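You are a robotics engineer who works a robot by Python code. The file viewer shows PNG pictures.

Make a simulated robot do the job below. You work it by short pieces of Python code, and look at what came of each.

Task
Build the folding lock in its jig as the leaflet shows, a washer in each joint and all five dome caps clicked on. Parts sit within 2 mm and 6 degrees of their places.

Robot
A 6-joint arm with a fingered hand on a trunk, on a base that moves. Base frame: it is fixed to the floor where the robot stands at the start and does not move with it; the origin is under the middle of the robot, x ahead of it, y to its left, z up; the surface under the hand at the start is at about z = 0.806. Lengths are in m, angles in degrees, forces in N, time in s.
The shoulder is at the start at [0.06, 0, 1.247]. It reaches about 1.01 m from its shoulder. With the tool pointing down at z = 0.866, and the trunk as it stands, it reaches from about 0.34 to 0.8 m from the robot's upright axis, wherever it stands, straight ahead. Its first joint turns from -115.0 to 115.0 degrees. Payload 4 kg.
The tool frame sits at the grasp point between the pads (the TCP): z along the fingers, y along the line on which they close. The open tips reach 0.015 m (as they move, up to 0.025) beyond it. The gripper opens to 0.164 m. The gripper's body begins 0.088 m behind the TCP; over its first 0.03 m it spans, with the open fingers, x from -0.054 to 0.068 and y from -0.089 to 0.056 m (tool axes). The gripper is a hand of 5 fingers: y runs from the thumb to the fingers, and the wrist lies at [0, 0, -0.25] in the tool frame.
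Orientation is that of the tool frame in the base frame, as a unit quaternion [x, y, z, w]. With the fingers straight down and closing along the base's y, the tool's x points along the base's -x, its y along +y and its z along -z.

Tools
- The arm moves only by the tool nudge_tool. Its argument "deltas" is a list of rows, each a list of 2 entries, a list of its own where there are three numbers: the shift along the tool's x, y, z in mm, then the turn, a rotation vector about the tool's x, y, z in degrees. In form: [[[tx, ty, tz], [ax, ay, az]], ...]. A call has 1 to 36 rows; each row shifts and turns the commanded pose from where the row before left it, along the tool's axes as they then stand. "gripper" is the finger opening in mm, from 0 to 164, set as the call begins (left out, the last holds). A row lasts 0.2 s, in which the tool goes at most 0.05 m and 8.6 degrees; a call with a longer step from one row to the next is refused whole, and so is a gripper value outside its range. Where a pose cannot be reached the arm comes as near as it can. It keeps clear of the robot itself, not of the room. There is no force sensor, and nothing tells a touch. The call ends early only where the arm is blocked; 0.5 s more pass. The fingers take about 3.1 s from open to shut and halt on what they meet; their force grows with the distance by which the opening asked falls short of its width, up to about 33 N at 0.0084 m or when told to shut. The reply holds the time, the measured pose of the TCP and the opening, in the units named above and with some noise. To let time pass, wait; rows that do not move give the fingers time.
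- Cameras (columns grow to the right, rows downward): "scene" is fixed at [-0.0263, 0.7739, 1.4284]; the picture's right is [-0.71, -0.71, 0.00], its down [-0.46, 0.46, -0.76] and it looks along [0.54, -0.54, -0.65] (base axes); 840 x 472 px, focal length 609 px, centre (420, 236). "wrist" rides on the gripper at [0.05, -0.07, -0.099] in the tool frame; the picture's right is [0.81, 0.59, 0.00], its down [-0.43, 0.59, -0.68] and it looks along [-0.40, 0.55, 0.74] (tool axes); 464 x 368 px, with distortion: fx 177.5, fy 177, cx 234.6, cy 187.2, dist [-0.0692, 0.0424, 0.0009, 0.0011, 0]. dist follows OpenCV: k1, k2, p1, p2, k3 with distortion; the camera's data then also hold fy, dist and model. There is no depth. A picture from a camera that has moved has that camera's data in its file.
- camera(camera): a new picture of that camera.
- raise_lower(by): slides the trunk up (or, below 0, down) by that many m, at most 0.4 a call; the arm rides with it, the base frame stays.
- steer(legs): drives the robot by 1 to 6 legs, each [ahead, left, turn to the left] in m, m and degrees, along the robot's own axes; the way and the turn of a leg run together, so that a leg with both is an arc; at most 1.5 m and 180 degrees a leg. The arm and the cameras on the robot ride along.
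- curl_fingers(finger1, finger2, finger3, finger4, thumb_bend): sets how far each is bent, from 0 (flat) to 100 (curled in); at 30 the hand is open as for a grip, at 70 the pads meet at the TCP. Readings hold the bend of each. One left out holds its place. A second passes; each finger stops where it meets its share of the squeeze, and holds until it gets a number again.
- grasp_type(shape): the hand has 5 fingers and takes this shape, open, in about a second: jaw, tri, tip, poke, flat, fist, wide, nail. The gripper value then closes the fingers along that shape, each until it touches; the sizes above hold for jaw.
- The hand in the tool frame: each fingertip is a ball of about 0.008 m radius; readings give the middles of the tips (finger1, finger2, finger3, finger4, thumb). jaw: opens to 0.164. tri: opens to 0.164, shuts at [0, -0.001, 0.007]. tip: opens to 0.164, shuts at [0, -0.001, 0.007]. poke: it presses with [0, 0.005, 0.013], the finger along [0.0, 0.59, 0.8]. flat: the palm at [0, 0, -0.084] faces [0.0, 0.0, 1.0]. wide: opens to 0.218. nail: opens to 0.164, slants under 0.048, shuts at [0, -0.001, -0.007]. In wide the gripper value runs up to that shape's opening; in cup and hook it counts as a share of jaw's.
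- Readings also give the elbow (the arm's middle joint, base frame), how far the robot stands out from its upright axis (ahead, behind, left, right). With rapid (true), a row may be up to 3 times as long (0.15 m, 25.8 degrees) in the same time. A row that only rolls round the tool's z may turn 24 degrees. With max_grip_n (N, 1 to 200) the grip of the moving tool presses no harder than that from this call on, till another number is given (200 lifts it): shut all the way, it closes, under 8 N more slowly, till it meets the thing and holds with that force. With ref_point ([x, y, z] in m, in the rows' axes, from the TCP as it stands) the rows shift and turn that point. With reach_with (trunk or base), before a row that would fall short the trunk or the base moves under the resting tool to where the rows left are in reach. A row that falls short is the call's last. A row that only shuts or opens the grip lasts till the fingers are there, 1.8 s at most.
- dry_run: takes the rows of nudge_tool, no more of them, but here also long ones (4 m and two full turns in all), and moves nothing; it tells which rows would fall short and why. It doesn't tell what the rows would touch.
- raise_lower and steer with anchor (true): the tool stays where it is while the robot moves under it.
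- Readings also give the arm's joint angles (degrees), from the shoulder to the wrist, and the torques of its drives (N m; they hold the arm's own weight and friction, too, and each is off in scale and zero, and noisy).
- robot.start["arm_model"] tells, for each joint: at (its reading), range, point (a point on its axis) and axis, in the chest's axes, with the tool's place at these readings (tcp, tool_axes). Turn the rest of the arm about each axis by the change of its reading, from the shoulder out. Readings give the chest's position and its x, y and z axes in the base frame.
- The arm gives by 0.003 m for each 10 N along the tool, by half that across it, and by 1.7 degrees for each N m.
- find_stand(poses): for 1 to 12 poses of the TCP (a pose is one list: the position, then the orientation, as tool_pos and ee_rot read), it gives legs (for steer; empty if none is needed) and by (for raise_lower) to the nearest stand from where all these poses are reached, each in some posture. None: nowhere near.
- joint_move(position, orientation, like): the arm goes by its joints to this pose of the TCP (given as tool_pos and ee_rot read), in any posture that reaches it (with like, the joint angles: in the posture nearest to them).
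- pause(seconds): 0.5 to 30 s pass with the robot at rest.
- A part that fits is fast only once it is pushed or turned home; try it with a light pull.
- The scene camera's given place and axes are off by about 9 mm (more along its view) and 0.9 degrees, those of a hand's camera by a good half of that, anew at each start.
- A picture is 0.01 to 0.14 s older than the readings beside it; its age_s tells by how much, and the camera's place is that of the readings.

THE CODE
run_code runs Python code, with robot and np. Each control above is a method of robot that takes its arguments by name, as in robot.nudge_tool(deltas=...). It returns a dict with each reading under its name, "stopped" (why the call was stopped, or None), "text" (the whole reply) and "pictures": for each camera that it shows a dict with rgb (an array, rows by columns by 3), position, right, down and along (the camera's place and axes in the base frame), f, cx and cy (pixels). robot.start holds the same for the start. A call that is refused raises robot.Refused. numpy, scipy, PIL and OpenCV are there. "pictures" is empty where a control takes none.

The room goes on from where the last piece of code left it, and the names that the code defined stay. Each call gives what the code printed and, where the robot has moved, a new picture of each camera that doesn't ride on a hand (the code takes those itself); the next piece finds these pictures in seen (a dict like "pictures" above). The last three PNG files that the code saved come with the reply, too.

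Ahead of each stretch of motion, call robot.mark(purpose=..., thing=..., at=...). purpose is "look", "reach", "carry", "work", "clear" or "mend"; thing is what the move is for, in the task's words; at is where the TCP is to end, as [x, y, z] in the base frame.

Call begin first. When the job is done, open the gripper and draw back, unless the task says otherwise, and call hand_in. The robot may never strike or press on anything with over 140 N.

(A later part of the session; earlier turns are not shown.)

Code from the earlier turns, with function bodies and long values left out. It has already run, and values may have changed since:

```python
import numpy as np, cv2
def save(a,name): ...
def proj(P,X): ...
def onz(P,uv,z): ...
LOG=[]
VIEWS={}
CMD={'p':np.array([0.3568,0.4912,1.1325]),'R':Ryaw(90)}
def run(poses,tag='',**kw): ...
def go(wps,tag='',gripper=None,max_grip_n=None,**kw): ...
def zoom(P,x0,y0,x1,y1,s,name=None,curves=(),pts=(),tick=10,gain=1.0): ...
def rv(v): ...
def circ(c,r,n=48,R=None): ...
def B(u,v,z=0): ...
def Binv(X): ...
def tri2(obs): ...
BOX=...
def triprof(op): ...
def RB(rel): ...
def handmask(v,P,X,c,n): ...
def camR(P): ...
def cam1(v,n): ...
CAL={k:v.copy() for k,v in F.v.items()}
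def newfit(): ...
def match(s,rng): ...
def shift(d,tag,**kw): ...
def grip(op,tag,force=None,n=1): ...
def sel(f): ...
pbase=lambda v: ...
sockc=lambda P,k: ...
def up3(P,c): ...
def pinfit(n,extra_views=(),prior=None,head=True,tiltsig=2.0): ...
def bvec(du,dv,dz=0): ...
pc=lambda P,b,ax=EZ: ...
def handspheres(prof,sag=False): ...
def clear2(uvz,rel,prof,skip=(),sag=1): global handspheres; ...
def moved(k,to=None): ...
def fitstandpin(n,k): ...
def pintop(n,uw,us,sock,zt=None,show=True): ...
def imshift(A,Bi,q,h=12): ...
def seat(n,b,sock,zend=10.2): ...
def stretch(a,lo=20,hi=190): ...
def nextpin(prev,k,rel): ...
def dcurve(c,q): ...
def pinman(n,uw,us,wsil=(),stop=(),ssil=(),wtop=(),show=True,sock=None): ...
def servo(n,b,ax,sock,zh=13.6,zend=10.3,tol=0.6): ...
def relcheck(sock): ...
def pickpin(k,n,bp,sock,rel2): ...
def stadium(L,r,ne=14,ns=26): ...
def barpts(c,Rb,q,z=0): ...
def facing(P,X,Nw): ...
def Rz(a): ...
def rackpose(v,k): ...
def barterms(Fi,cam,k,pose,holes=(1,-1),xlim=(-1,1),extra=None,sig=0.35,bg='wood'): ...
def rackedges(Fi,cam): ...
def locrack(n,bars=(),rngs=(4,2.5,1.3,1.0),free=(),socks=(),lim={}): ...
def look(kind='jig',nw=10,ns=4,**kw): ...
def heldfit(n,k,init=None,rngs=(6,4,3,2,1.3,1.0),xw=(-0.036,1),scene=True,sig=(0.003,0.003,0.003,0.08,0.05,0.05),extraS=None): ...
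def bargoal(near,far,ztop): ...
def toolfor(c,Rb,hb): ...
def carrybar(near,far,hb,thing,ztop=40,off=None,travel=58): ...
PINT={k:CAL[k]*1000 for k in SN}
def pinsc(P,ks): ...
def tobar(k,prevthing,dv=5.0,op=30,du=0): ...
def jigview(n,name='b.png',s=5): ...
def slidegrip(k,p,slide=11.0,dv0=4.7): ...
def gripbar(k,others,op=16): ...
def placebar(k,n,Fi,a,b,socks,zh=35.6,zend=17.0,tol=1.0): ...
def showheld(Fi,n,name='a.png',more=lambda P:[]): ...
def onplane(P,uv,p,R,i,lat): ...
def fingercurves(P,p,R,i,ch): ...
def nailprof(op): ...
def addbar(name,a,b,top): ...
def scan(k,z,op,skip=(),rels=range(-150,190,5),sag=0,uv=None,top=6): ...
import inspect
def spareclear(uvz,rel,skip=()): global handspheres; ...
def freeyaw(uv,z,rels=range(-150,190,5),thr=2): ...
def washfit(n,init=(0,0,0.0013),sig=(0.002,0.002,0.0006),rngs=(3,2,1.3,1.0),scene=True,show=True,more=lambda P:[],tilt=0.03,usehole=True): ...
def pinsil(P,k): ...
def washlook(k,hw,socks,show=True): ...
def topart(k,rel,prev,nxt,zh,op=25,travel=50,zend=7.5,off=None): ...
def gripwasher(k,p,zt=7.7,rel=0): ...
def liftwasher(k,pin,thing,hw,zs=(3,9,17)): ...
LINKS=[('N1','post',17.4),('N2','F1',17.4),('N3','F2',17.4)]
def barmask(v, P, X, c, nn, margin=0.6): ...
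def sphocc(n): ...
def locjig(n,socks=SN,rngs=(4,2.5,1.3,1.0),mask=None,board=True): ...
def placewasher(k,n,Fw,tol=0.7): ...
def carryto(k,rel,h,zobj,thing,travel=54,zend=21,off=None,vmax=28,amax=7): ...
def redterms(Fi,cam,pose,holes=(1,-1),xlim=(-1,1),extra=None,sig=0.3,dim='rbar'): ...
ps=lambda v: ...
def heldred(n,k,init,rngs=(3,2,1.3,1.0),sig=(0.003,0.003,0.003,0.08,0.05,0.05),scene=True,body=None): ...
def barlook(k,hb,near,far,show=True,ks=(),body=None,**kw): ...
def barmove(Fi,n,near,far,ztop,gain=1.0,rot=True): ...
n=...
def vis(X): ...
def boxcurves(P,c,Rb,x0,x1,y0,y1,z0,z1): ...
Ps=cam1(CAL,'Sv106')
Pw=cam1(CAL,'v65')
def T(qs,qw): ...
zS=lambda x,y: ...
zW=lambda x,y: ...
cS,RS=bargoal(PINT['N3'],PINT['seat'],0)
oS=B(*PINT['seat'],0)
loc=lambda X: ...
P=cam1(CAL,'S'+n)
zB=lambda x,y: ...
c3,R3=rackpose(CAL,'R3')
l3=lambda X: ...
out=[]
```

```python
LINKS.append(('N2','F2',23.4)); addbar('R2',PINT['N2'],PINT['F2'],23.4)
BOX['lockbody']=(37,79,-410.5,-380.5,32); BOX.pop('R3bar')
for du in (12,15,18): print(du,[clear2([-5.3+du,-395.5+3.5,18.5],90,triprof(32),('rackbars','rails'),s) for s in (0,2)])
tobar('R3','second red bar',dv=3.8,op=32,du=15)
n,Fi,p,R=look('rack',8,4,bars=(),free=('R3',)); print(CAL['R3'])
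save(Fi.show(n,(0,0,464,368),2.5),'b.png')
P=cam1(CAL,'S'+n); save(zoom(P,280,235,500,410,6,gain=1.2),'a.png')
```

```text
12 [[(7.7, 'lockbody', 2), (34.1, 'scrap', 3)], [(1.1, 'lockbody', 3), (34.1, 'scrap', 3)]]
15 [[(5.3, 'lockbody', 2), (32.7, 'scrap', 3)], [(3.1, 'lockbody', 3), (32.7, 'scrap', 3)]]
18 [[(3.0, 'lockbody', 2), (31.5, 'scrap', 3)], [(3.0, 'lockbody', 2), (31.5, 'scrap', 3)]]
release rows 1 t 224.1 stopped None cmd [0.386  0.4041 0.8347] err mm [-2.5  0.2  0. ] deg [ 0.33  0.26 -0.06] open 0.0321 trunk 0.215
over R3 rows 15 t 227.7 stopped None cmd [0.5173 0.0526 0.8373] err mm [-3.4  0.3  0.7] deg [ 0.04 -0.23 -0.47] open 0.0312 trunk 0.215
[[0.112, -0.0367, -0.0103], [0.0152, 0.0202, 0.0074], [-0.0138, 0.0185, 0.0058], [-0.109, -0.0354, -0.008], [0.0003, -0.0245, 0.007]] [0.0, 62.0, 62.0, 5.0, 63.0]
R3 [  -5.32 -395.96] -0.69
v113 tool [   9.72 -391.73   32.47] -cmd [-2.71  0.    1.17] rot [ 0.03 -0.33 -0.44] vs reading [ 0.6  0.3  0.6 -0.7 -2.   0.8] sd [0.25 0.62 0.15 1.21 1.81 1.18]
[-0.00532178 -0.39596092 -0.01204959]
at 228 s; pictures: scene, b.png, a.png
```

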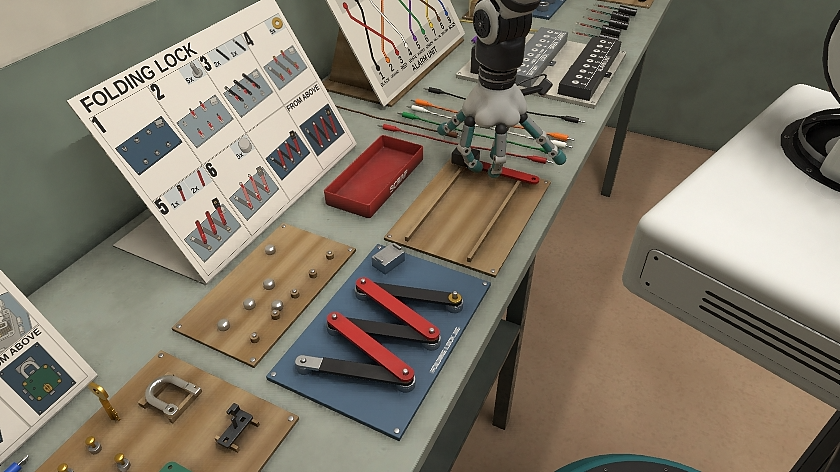

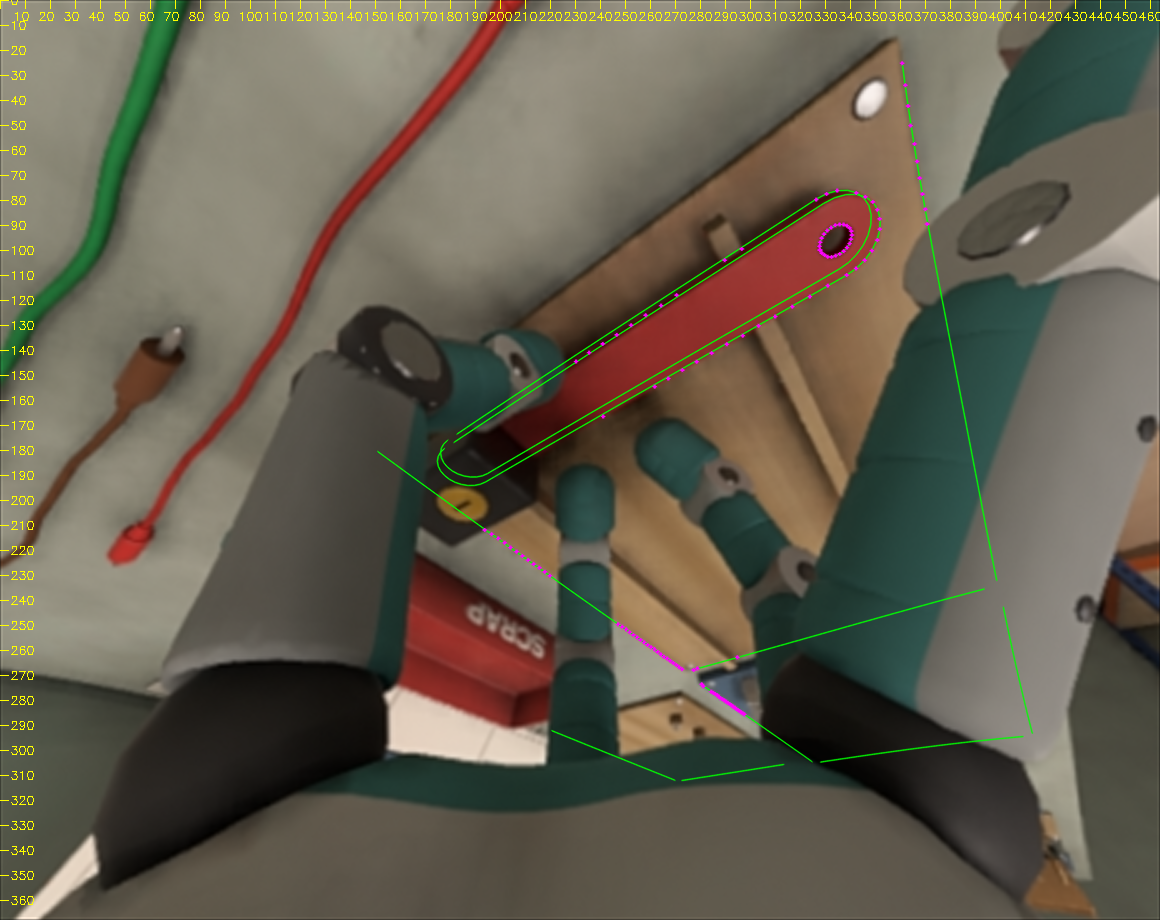

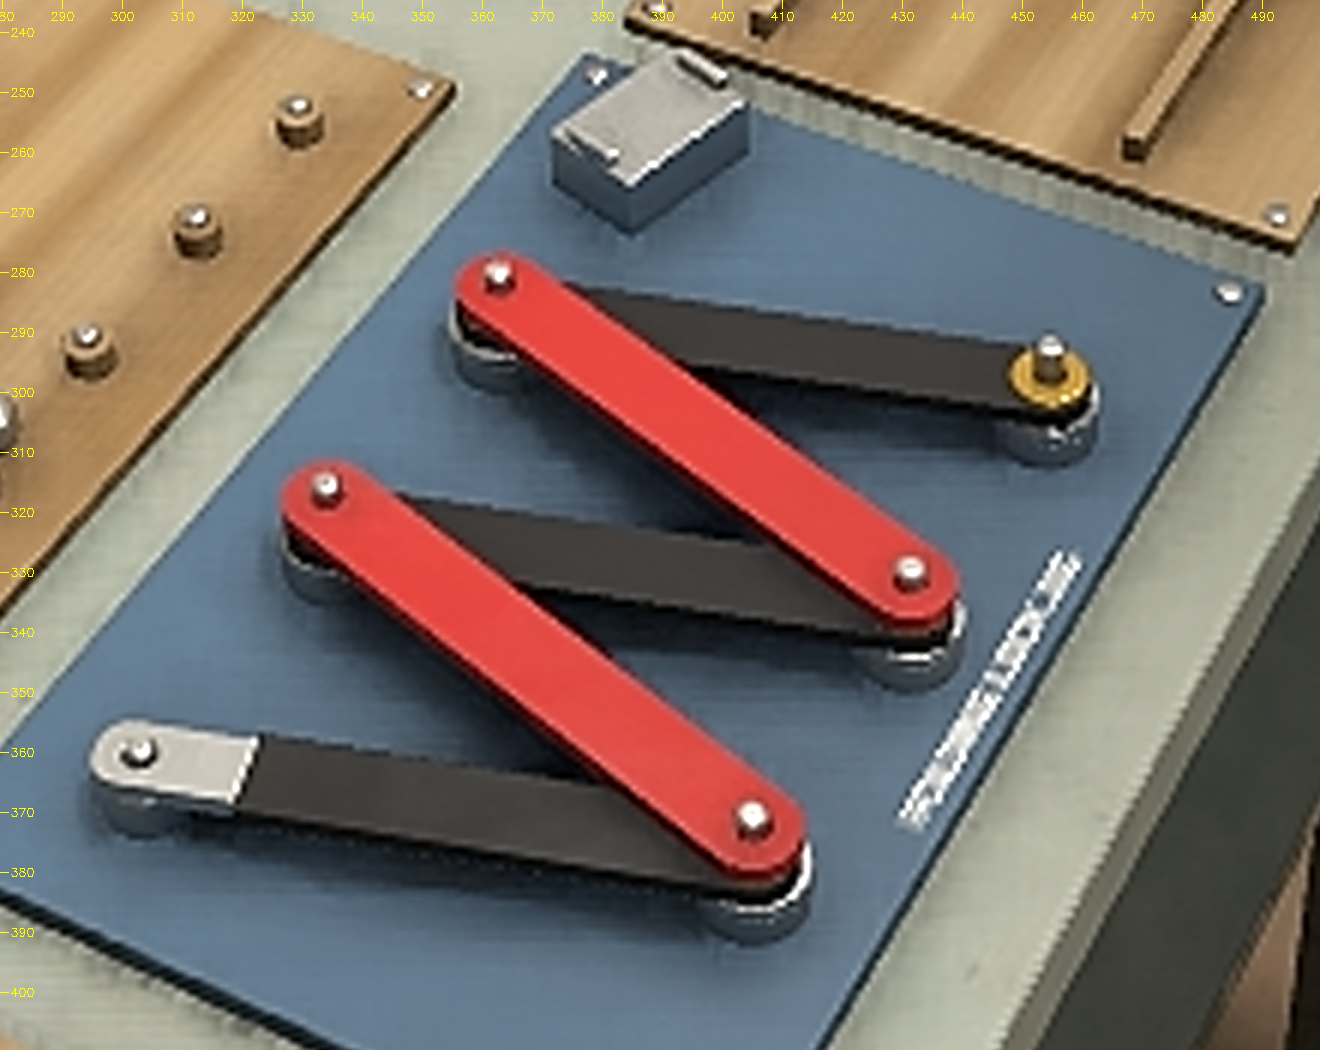

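```python
n113=n
u,v=CAL['R3'][:2]*1000; d=np.array([u+15,v+3.6,18.0])-Binv(p)
r=go([(CMD['p']+bvec(*d),None)],'down R3',vmax=8,amax=4,vend=2); print(r['fingertips'])
n,Fi,p,R=look('rack',8,4,bars=(),free=('R3',),rngs=(5,4,2.5,1.3,1)); e=Binv(p)[1]-CAL['R3'][1]*1000; print('tool-bar v',e.round(2))
def keyterms(Fi,cam,pose,extra=None):
    fn=lambda v,P:(lambda c,Rb:circ(c+Rb@np.array([v['key'][0],0,v['key'][1]]),v['key'][2],28,Rb))(*pose(v))
    Fi.term(cam,fn,ch=[0.6,0.4,-0.3],mask=lambda v,P,X,c,n:handmask(v,P,X,c,n)&(True if extra is None else extra(v,P,X,c,n)),name='key',sig=0.3 if cam[0]!='S' else 0.4,thr=6)
Fk=newfit(); Fk.add('key',[0.0625,0.020,0.008],[0.003,0.003,0.002]); Fk.add('R3',[-0.00532,-0.3957,-0.005],[0.001,0.001,0.01])
ps=lambda v:rackpose(v,'R3')
for m in (n113,'v52','Sv112'):
    keyterms(Fk,m,ps); redterms(Fk,m,ps,holes=(-1,) if m!='v52' else (),xlim=(-1,0.03),extra=sphocc(m) if m[0]!='S' else None)
Fk.solve((4,3,2,1.3,1)); print(Fk.v['key']*1000,Fk.sd['key']*1000,Fk.v['R3'],[(t['name'],int(t['ok'].sum())) for t in Fk.terms])
save(np.hstack([Fk.show(n113,(160,170,220,230),9),Fk.show('v52',(20,90,110,180),6),Fk.show('Sv112',(445,130,490,175),12)]),'a.png'); CAL['key']=Fk.v['key']
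```

```text
down R3 rows 3 t 228.7 stopped None cmd [0.5175 0.052  0.8228] err mm [-2.7 -0.   0.2] deg [-0.08 -0.24 -0.47] open 0.0312 trunk 0.215
[[0.112, -0.0367, -0.0103], [0.0152, 0.0202, 0.0074], [-0.0138, 0.0185, 0.0058], [-0.109, -0.0354, -0.008], [0.0003, -0.0245, 0.007]]
R3 [  -5.43 -396.23] -0.56
v114 tool [   8.95 -392.37   18.28] -cmd [-3.39 -0.23  1.46] rot [ 0.03 -0.44 -0.5 ] vs reading [-0.4  0.2  0.4  0.2 -3.1 -0.8] sd [0.24 0.63 0.14 1.17 1.75 1.25]
tool-bar v 3.85
[62.15358933 19.50298774  8.10238235] [0.11612464 0.09041374 0.03041656] [-0.00532405 -0.39522872 -0.00109871] [('key', 29), ('far', 26), ('neartop', 18), ('nearbot', 6), ('hole', 25), ('key', 29), ('far', 9), ('neartop', 0), ('nearbot', 0), ('key', 29), ('far', 25), ('neartop', 24), ('nearbot', 12), ('hole', 25)]
at 229 s; pictures: scene, a.png
```

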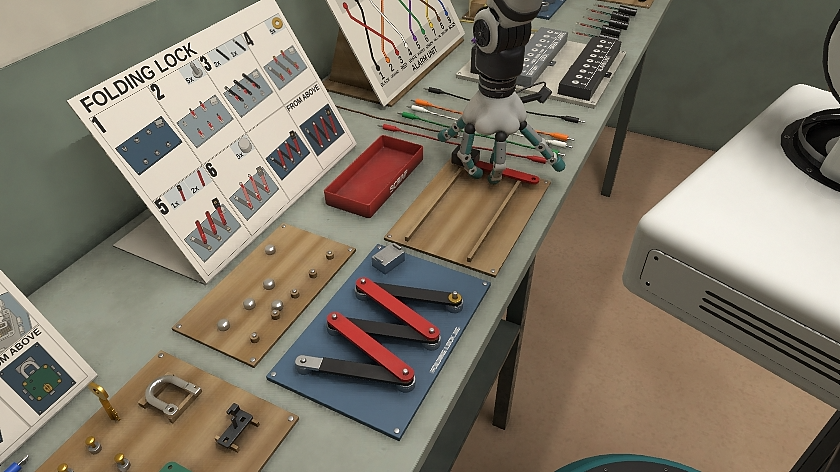

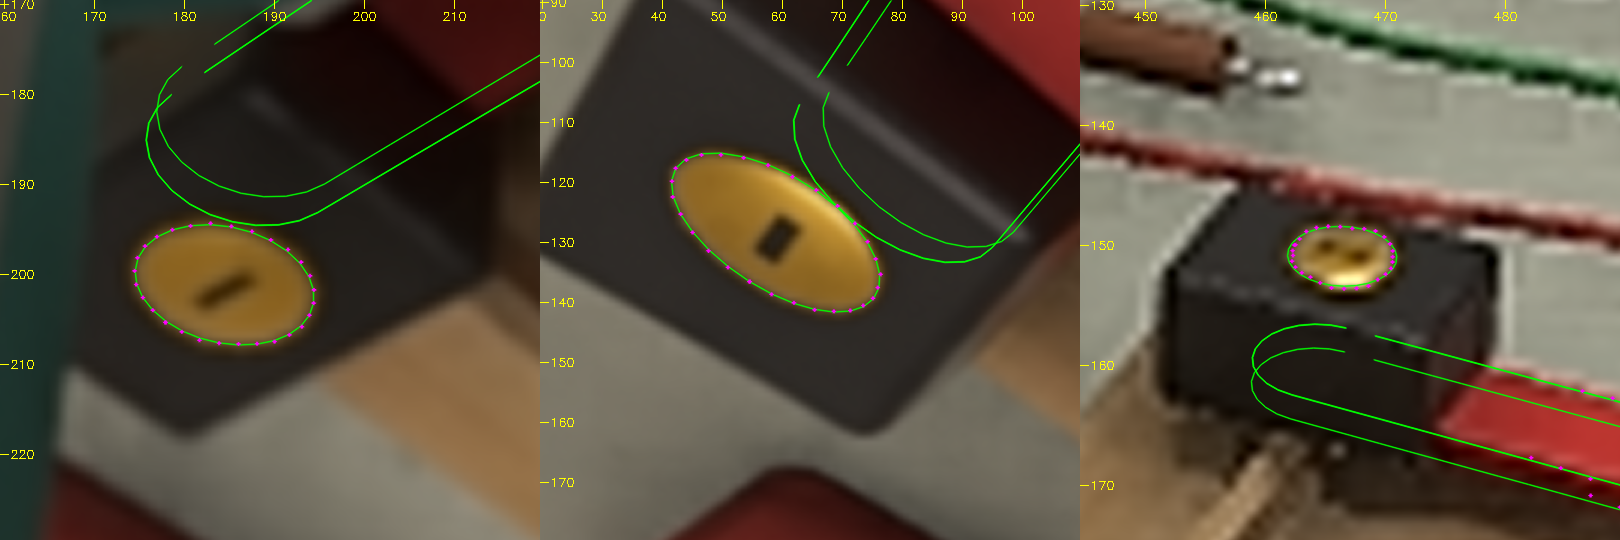

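```python
def body(Fi,n,pose,oc,ocS):
    keyterms(Fi,n,pose); keyterms(Fi,'S'+n,pose,extra=ocS)
r=grip(13,'grip R3'); print(r['fingertips'],r['bend'])
n,Fi,p,R=look('rack',6,3,bars=()); Fi=heldred(n,'R3',np.array([0.0145,-0.001,0.0045,0,0,0]),rngs=(5,4,3,2,1.3,1),body=body); showheld(Fi,n,'b.png')
hb=Fi.v['hb'].copy()
if abs(np.degrees(hb[3]))<8 and abs(hb[2]-0.0045)<0.002:
    c,Rb=bargoal(PINT['N3'],PINT['seat'],23.4); robot.mark(purpose='carry',thing='lock-body bar',at=list(toolfor(c,Rb,hb)[0]))
    p0=CMD['p'].copy(); r=run([(p0+[0,0,z/1000],CMD['R']) for z in (2,7,14,20)],'lift R3'); print(r['fingertips'],r['bend'])
    n,Fi,p,R=look('rack',6,3,bars=()); Fi=heldred(n,'R3',hb,rngs=(6,5,4,3,2,1.3,1),body=body); showheld(Fi,n)
```

```text
grip R3 rows 1 t 230.0 stopped None cmd [0.5175 0.052  0.8228] err mm [-2.7  0.1 -0.1] deg [-0.08 -0.24 -0.47] open 0.0195 trunk 0.215
[[0.1035, -0.0342, -0.0031], [0.0063, 0.0144, 0.0056], [-0.007, 0.0137, 0.0048], [-0.1027, -0.0339, -0.0019], [0.0, -0.0154, 0.0061]] [14.0, 67.0, 67.0, 14.0, 65.0]
v115 tool [   8.55 -392.81   18.77] -cmd [-3.64 -0.78  1.94] rot [-0.1  -0.28 -0.45] vs reading [-0.7 -0.4  1.2 -1.9 -0.3 -0.1] sd [0.26 0.64 0.17 0.99 1.87 0.6 ]
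held [13.92 -0.1   4.05] [-1.36  0.81  1.49] sd [0.17 0.09 0.1 ] [0.35 0.12 0.11] [11, 15, 3, 2, 19, 16, 7, 25, 21, 2]
holes (top) near [ -70.31 -390.48   15.32] far [  59.6  -395.11   13.99] roll 1.2
lift R3 rows 4 t 231.3 stopped None cmd [0.5175 0.052  0.8428] err mm [-4.2  0.5  1. ] deg [-0.1  -0.13 -0.47] open 0.019 trunk 0.215
[[0.0895, -0.029, 0.0053], [0.0074, 0.0129, 0.0051], [-0.0072, 0.0128, 0.0047], [-0.1003, -0.033, 0.0002], [0.0, -0.0154, 0.0061]] [26.0, 67.0, 67.0, 16.0, 65.0]
v116 tool [   9.22 -392.08   38.49] -cmd [-3.23  0.13  1.66] rot [-0.06 -0.14 -0.41] vs reading [ 1.6  0.2  0.8 -0.7 -1.  -0.3] sd [0.4  0.75 0.46 1.44 1.91 1.4 ]
held [24.75 -1.99 -2.21] [-0.65  0.63  6.46] sd [0.66 0.15 0.29] [0.53 0.8  0.51] [7, 13, 11, 0, 2, 5, 4, 0, 4, 0]
holes (top) near [ -80.07 -385.94   41.27] far [  48.96 -401.73   40.04] roll 0.5
at 231 s; pictures: scene, b.png, a.png
```

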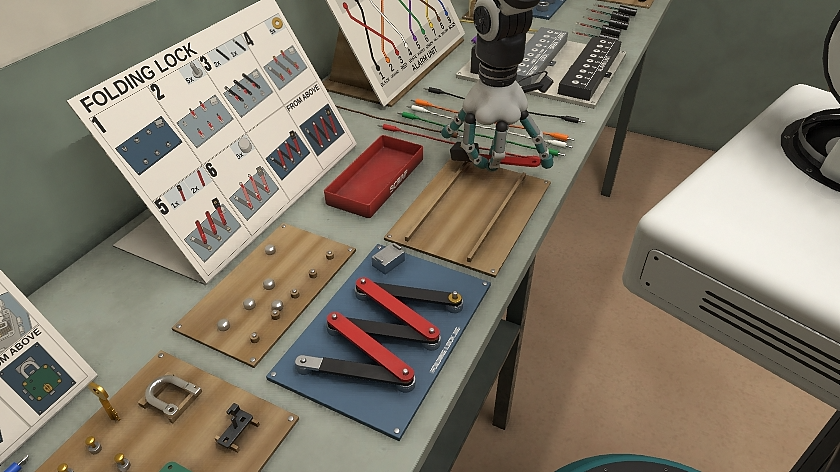

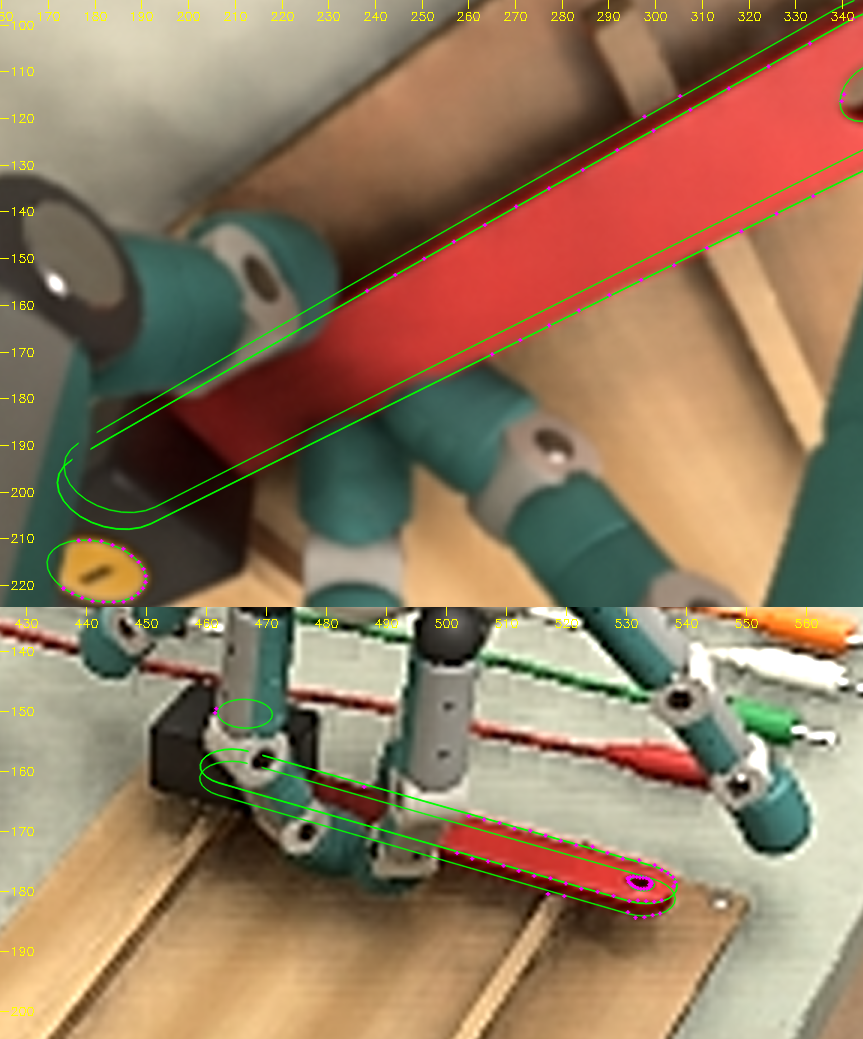

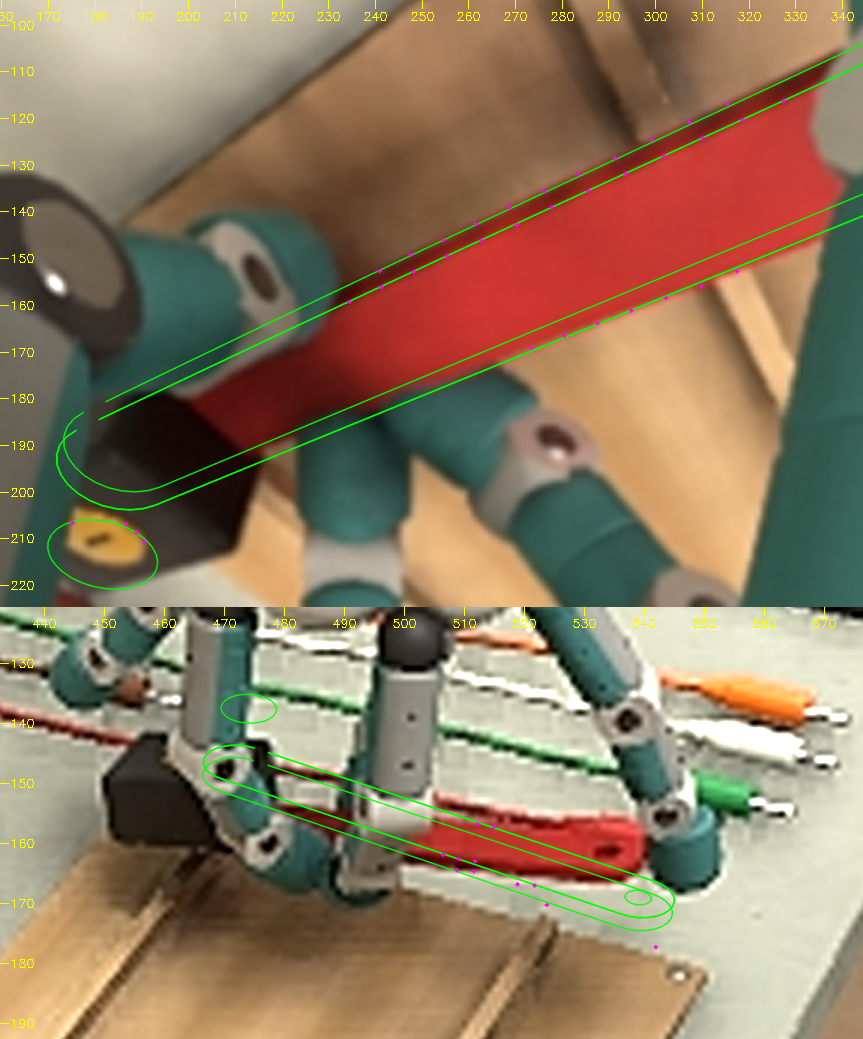

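```python
for pit in (8,12):
    ini=np.array([0.0139,-0.0003,0.0025,hb[3],np.radians(pit),hb[5]]); Fi=heldred(n,'R3',ini,rngs=(6,5,4,3,2,1.3,1),body=body,sig=(0.002,0.002,0.003,0.08,0.1,0.04)); print(Fi.cost)
showheld(Fi,n)
n2,F2_,p,R=look('rack',6,3,bars=()); Fi2=heldred(n2,'R3',Fi.v['hb'],body=body); print(VIEWS[n2]['W'].get('t'),LOG[-1]['joint torques'],LOG[-2]['joint torques'],LOG[-3]['joint torques'])
```

```text
held [13.34 -1.02  1.87] [-0.59 11.    0.37] sd [0.24 0.11 0.15] [0.36 0.11 0.11] [10, 13, 12, 0, 11, 17, 17, 25, 21, 9]
holes (top) near [ -67.95 -392.02   48.86] far [  59.7  -393.94   24.31] roll 0.4
33.05749978566197
held [13.34 -1.01  1.87] [-0.59 11.    0.37] sd [0.24 0.11 0.15] [0.36 0.11 0.11] [10, 13, 12, 0, 11, 17, 17, 25, 21, 9]
holes (top) near [ -67.95 -392.02   48.87] far [  59.7  -393.93   24.31] roll 0.5
33.04689272932397
v117 tool [   9.19 -392.05   38.53] -cmd [-3.26  0.15  1.71] rot [-0.06 -0.13 -0.41] vs reading [ 1.5  0.2  0.9 -0.7 -1.  -0.2] sd [0.4  0.75 0.46 1.44 1.91 1.4 ]
held [13.3  -1.    1.91] [-0.62 10.99  0.37] sd [0.24 0.11 0.15] [0.36 0.11 0.11] [10, 13, 12, 0, 12, 17, 17, 25, 21, 9]
holes (top) near [ -67.94 -391.97   48.88] far [  59.71 -393.88   24.33] roll 0.5
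None [1.26, -23.55, -0.32, -8.8, -0.03, -0.05, -0.12] [1.14, -23.96, -0.23, -7.8, -0.12, -0.05, -0.09] [1.0, -22.94, -0.28, -7.64, -0.07, -0.17, -0.1]
at 231 s; pictures: a.png
```

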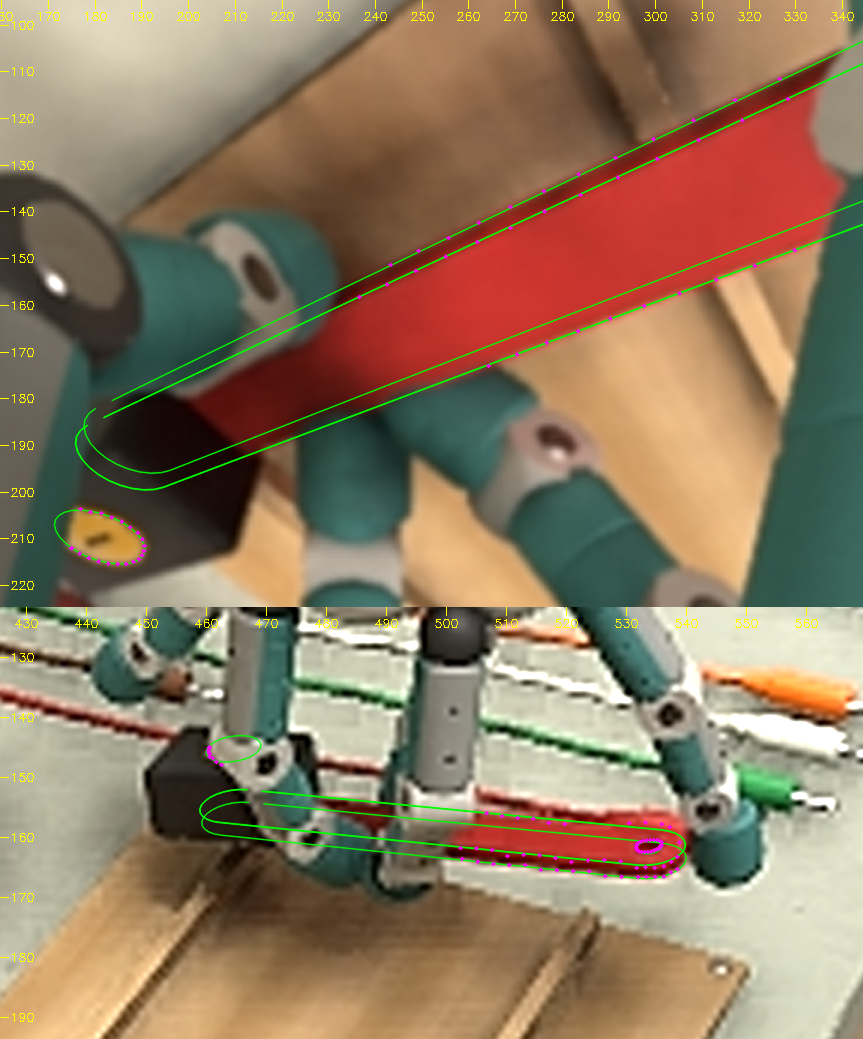

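```python
hb=Fi2.v['hb'].copy()
c,Rb=bargoal(PINT['N3'],PINT['seat'],40); pg,Rg=toolfor(c,Rb,hb)
Rm=RB(86)@rv([0,-np.radians(10.5),0])
r=go([(CMD['p']+bvec(0,3,16),None if False else CMD['R']@rv([0,-np.radians(5),0])),(CMD['p']+bvec(0,22,27),Rm)],'rise R3',vmax=12,amax=4,blend=0.01); print(r['fingertips'],r['bend'],r['opening'])
n,Fi,p,R=look('rack',6,3,bars=()); Fi=heldred(n,'R3',hb,rngs=(6,5,4,3,2,1.3,1),body=body,sig=(0.002,0.002,0.003,0.08,0.1,0.04)); showheld(Fi,n)
```

```text
rise R3 rows 6 t 233.0 stopped None cmd [0.5106 0.0729 0.8698] err mm [-3.4 -0.5  1.2] deg [ 0.02 -0.13 -0.35] open 0.0193 trunk 0.215
[[0.0887, -0.0293, 0.005], [0.0073, 0.0117, 0.0052], [-0.0075, 0.0124, 0.0056], [-0.1003, -0.033, 0.0002], [-0.0001, -0.0168, 0.0053]] [27.0, 68.0, 68.0, 16.0, 65.0] 0.0193
v118 tool [   9.05 -370.53   65.99] -cmd [-3.25 -0.35  2.16] rot [ 0.07 -0.16 -0.34] vs reading [ 0.5 -0.   0.8  0.1 -0.8  0.1] sd [0.24 0.51 0.22 0.69 1.34 0.38]
held [13.65 -2.67  1.6 ] [-1.39 11.39 -0.55] sd [0.22 0.1  0.14] [0.37 0.1  0.1 ] [9, 12, 13, 0, 11, 16, 17, 25, 21, 13]
holes (top) near [ -69.09 -367.89   62.69] far [  60.62 -376.44   61.08] roll 1.4
at 233 s; pictures: scene, a.png
```

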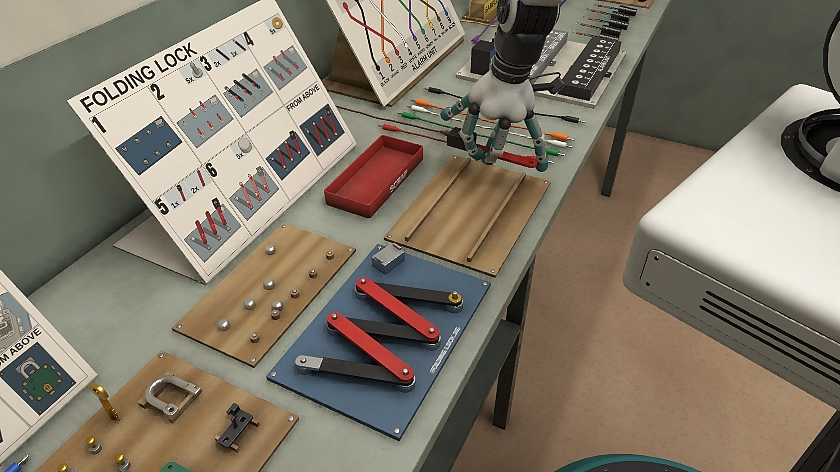

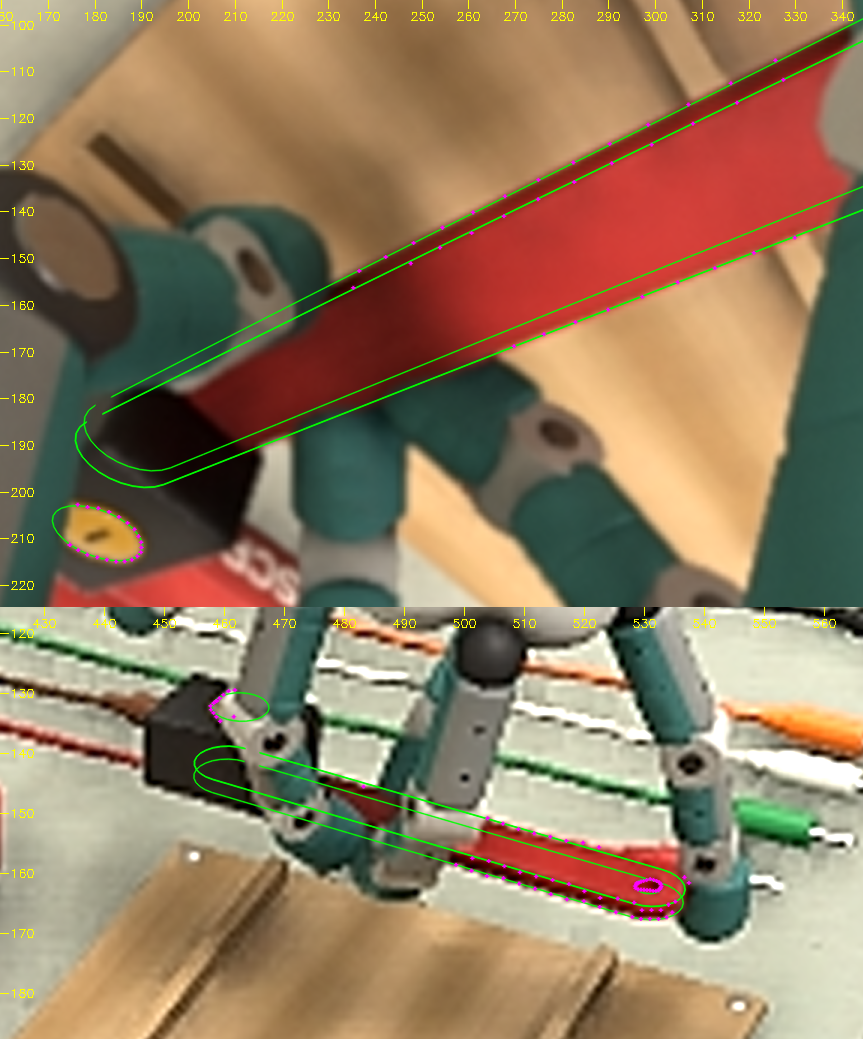

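```python
def body(Fi,n,pose,oc,ocS): keyterms(Fi,n,pose)
Fi=heldred(n,'R3',Fi.v['hb'],body=body); hb=Fi.v['hb'].copy()
c,Rb=bargoal(PINT['N3'],PINT['seat'],40); pg,Rg=toolfor(c,Rb,hb); tgt=pg-np.array([-0.0024,0.0008,0.0012])
r=go([([tgt[0],tgt[1],B(0,0,60)[2]],Rg),(tgt,None)],'carry R3',vmax=22,amax=4,blend=0.015); print(r['fingertips'],r['bend'],r['opening'])
def seatc(P): return [(q,(255,255,0)) for s in(-1,1) for q in boxcurves(P,oS,RS,-8,8,s*17,s*20,19,24.5)]
def bodyc(P,Fi): return [(q,(0,255,255)) for q in boxcurves(P,*Fi.pose(Fi.v),42.5,83,-14.3,14.3,-5,19)]
def show3(Fi,n,name='a.png'):
    Pw=cam1(CAL,n); Ps=cam1(CAL,'S'+n)
    a=Fi.show(n,(160,95,345,235),6,gain=1.5,more=pinsc(Pw,['N3'])+seatc(Pw)+bodyc(Pw,Fi)); b=Fi.show('S'+n,(362,228,473,308),10,gain=1.5,more=pinsc(Ps,['N3'])+seatc(Ps)+bodyc(Ps,Fi)); w=min(a.shape[1],b.shape[1]); save(np.vstack([a[:,:w],b[:,:w]]),name)
n,Fi,e=barlook('R3',hb,PINT['N3'],PINT['seat'],show=False,body=body); show3(Fi,n)
```

```text
held [13.75 -2.7   1.54] [-1.43 11.35 -0.52] sd [0.3  0.12 0.18] [0.37 0.13 0.13] [9, 12, 13, 0, 11, 16, 17, 25, 21]
holes (top) near [ -69.2  -367.88   62.69] far [  60.5  -376.49   61.16] roll 1.4
carry R3 rows 18 t 237.1 stopped None cmd [0.4217 0.3372 0.8489] err mm [-3.4  0.3  1.2] deg [0.06 0.13 0.09] open 0.0132 trunk 0.215
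[[0.1128, -0.0371, -0.0108], [0.0091, 0.0114, 0.0065], [-0.0075, 0.0123, 0.0073], [-0.1105, -0.0357, -0.0091], [-0.0007, -0.0146, 0.0064]] [0.0, 67.0, 67.0, 0.0, 67.0] 0.0132
v119 tool [  7.92 -90.56  44.05] -cmd [-2.75  1.01  1.1 ] rot [-0.02 -0.04  0.01] vs reading [ 0.1  0.5 -0.1 -1.2 -2.7 -0.9] sd [0.05 0.07 0.11 0.72 0.82 0.93]
held [13.87 -3.48  1.85] [-8.1  11.36  0.37] sd [0.17 0.24 0.2 ] [1.33 0.26 0.18] [1, 1, 1, 7, 1, 3, 7, 0, 4]
holes (top) near [-68.19 -72.05  39.53] far [  56.63 -108.38   39.63] roll 6.7
err near [ 0.38 -0.25] far [0.44 0.23]
at 237 s; pictures: scene, a.png
```

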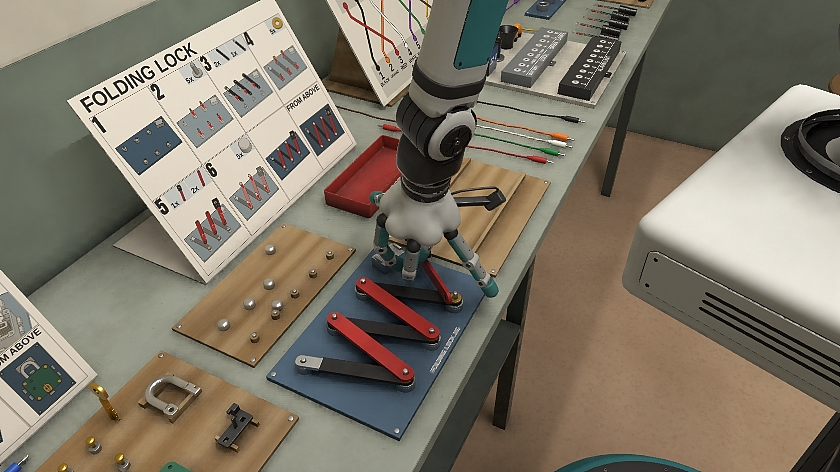

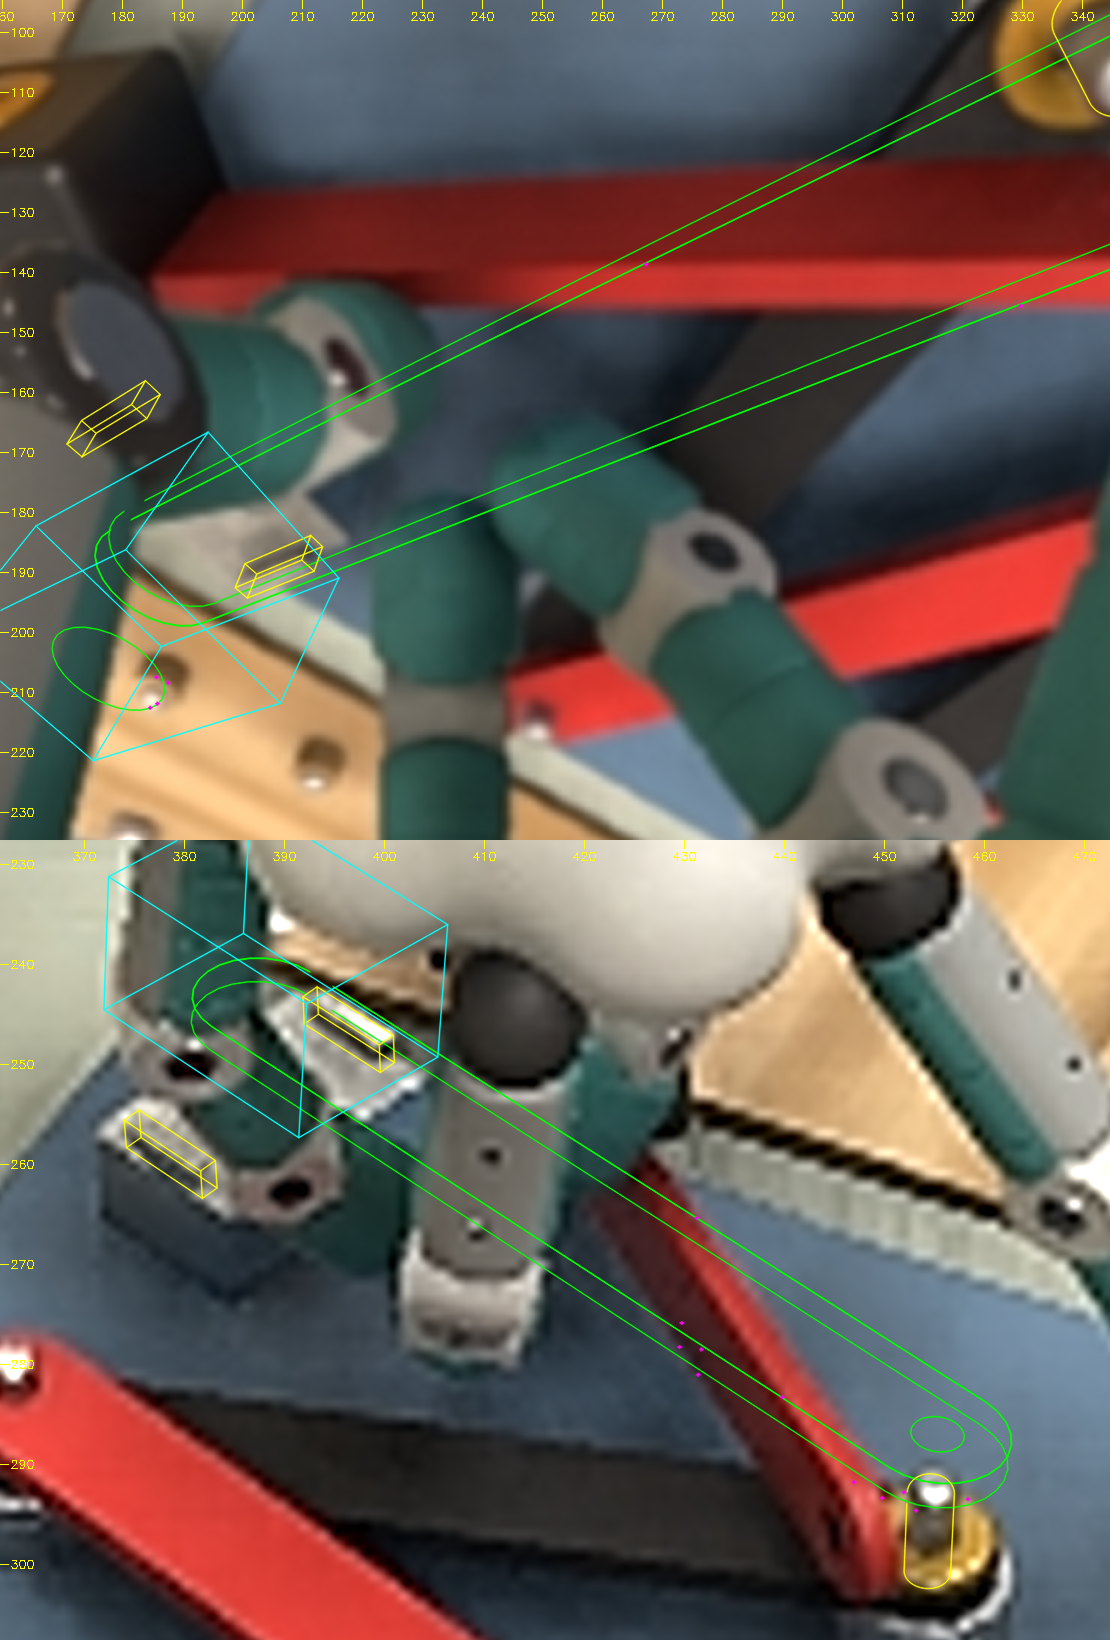

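```python
P=cam1(CAL,n); save(zoom(P,0,0,464,368,3,gain=1.3),'a.png')
P=cam1(CAL,'S'+n); save(zoom(P,280,180,520,410,6,gain=1.3),'b.png')
```

```text
at 237 s; pictures: a.png, b.png
```

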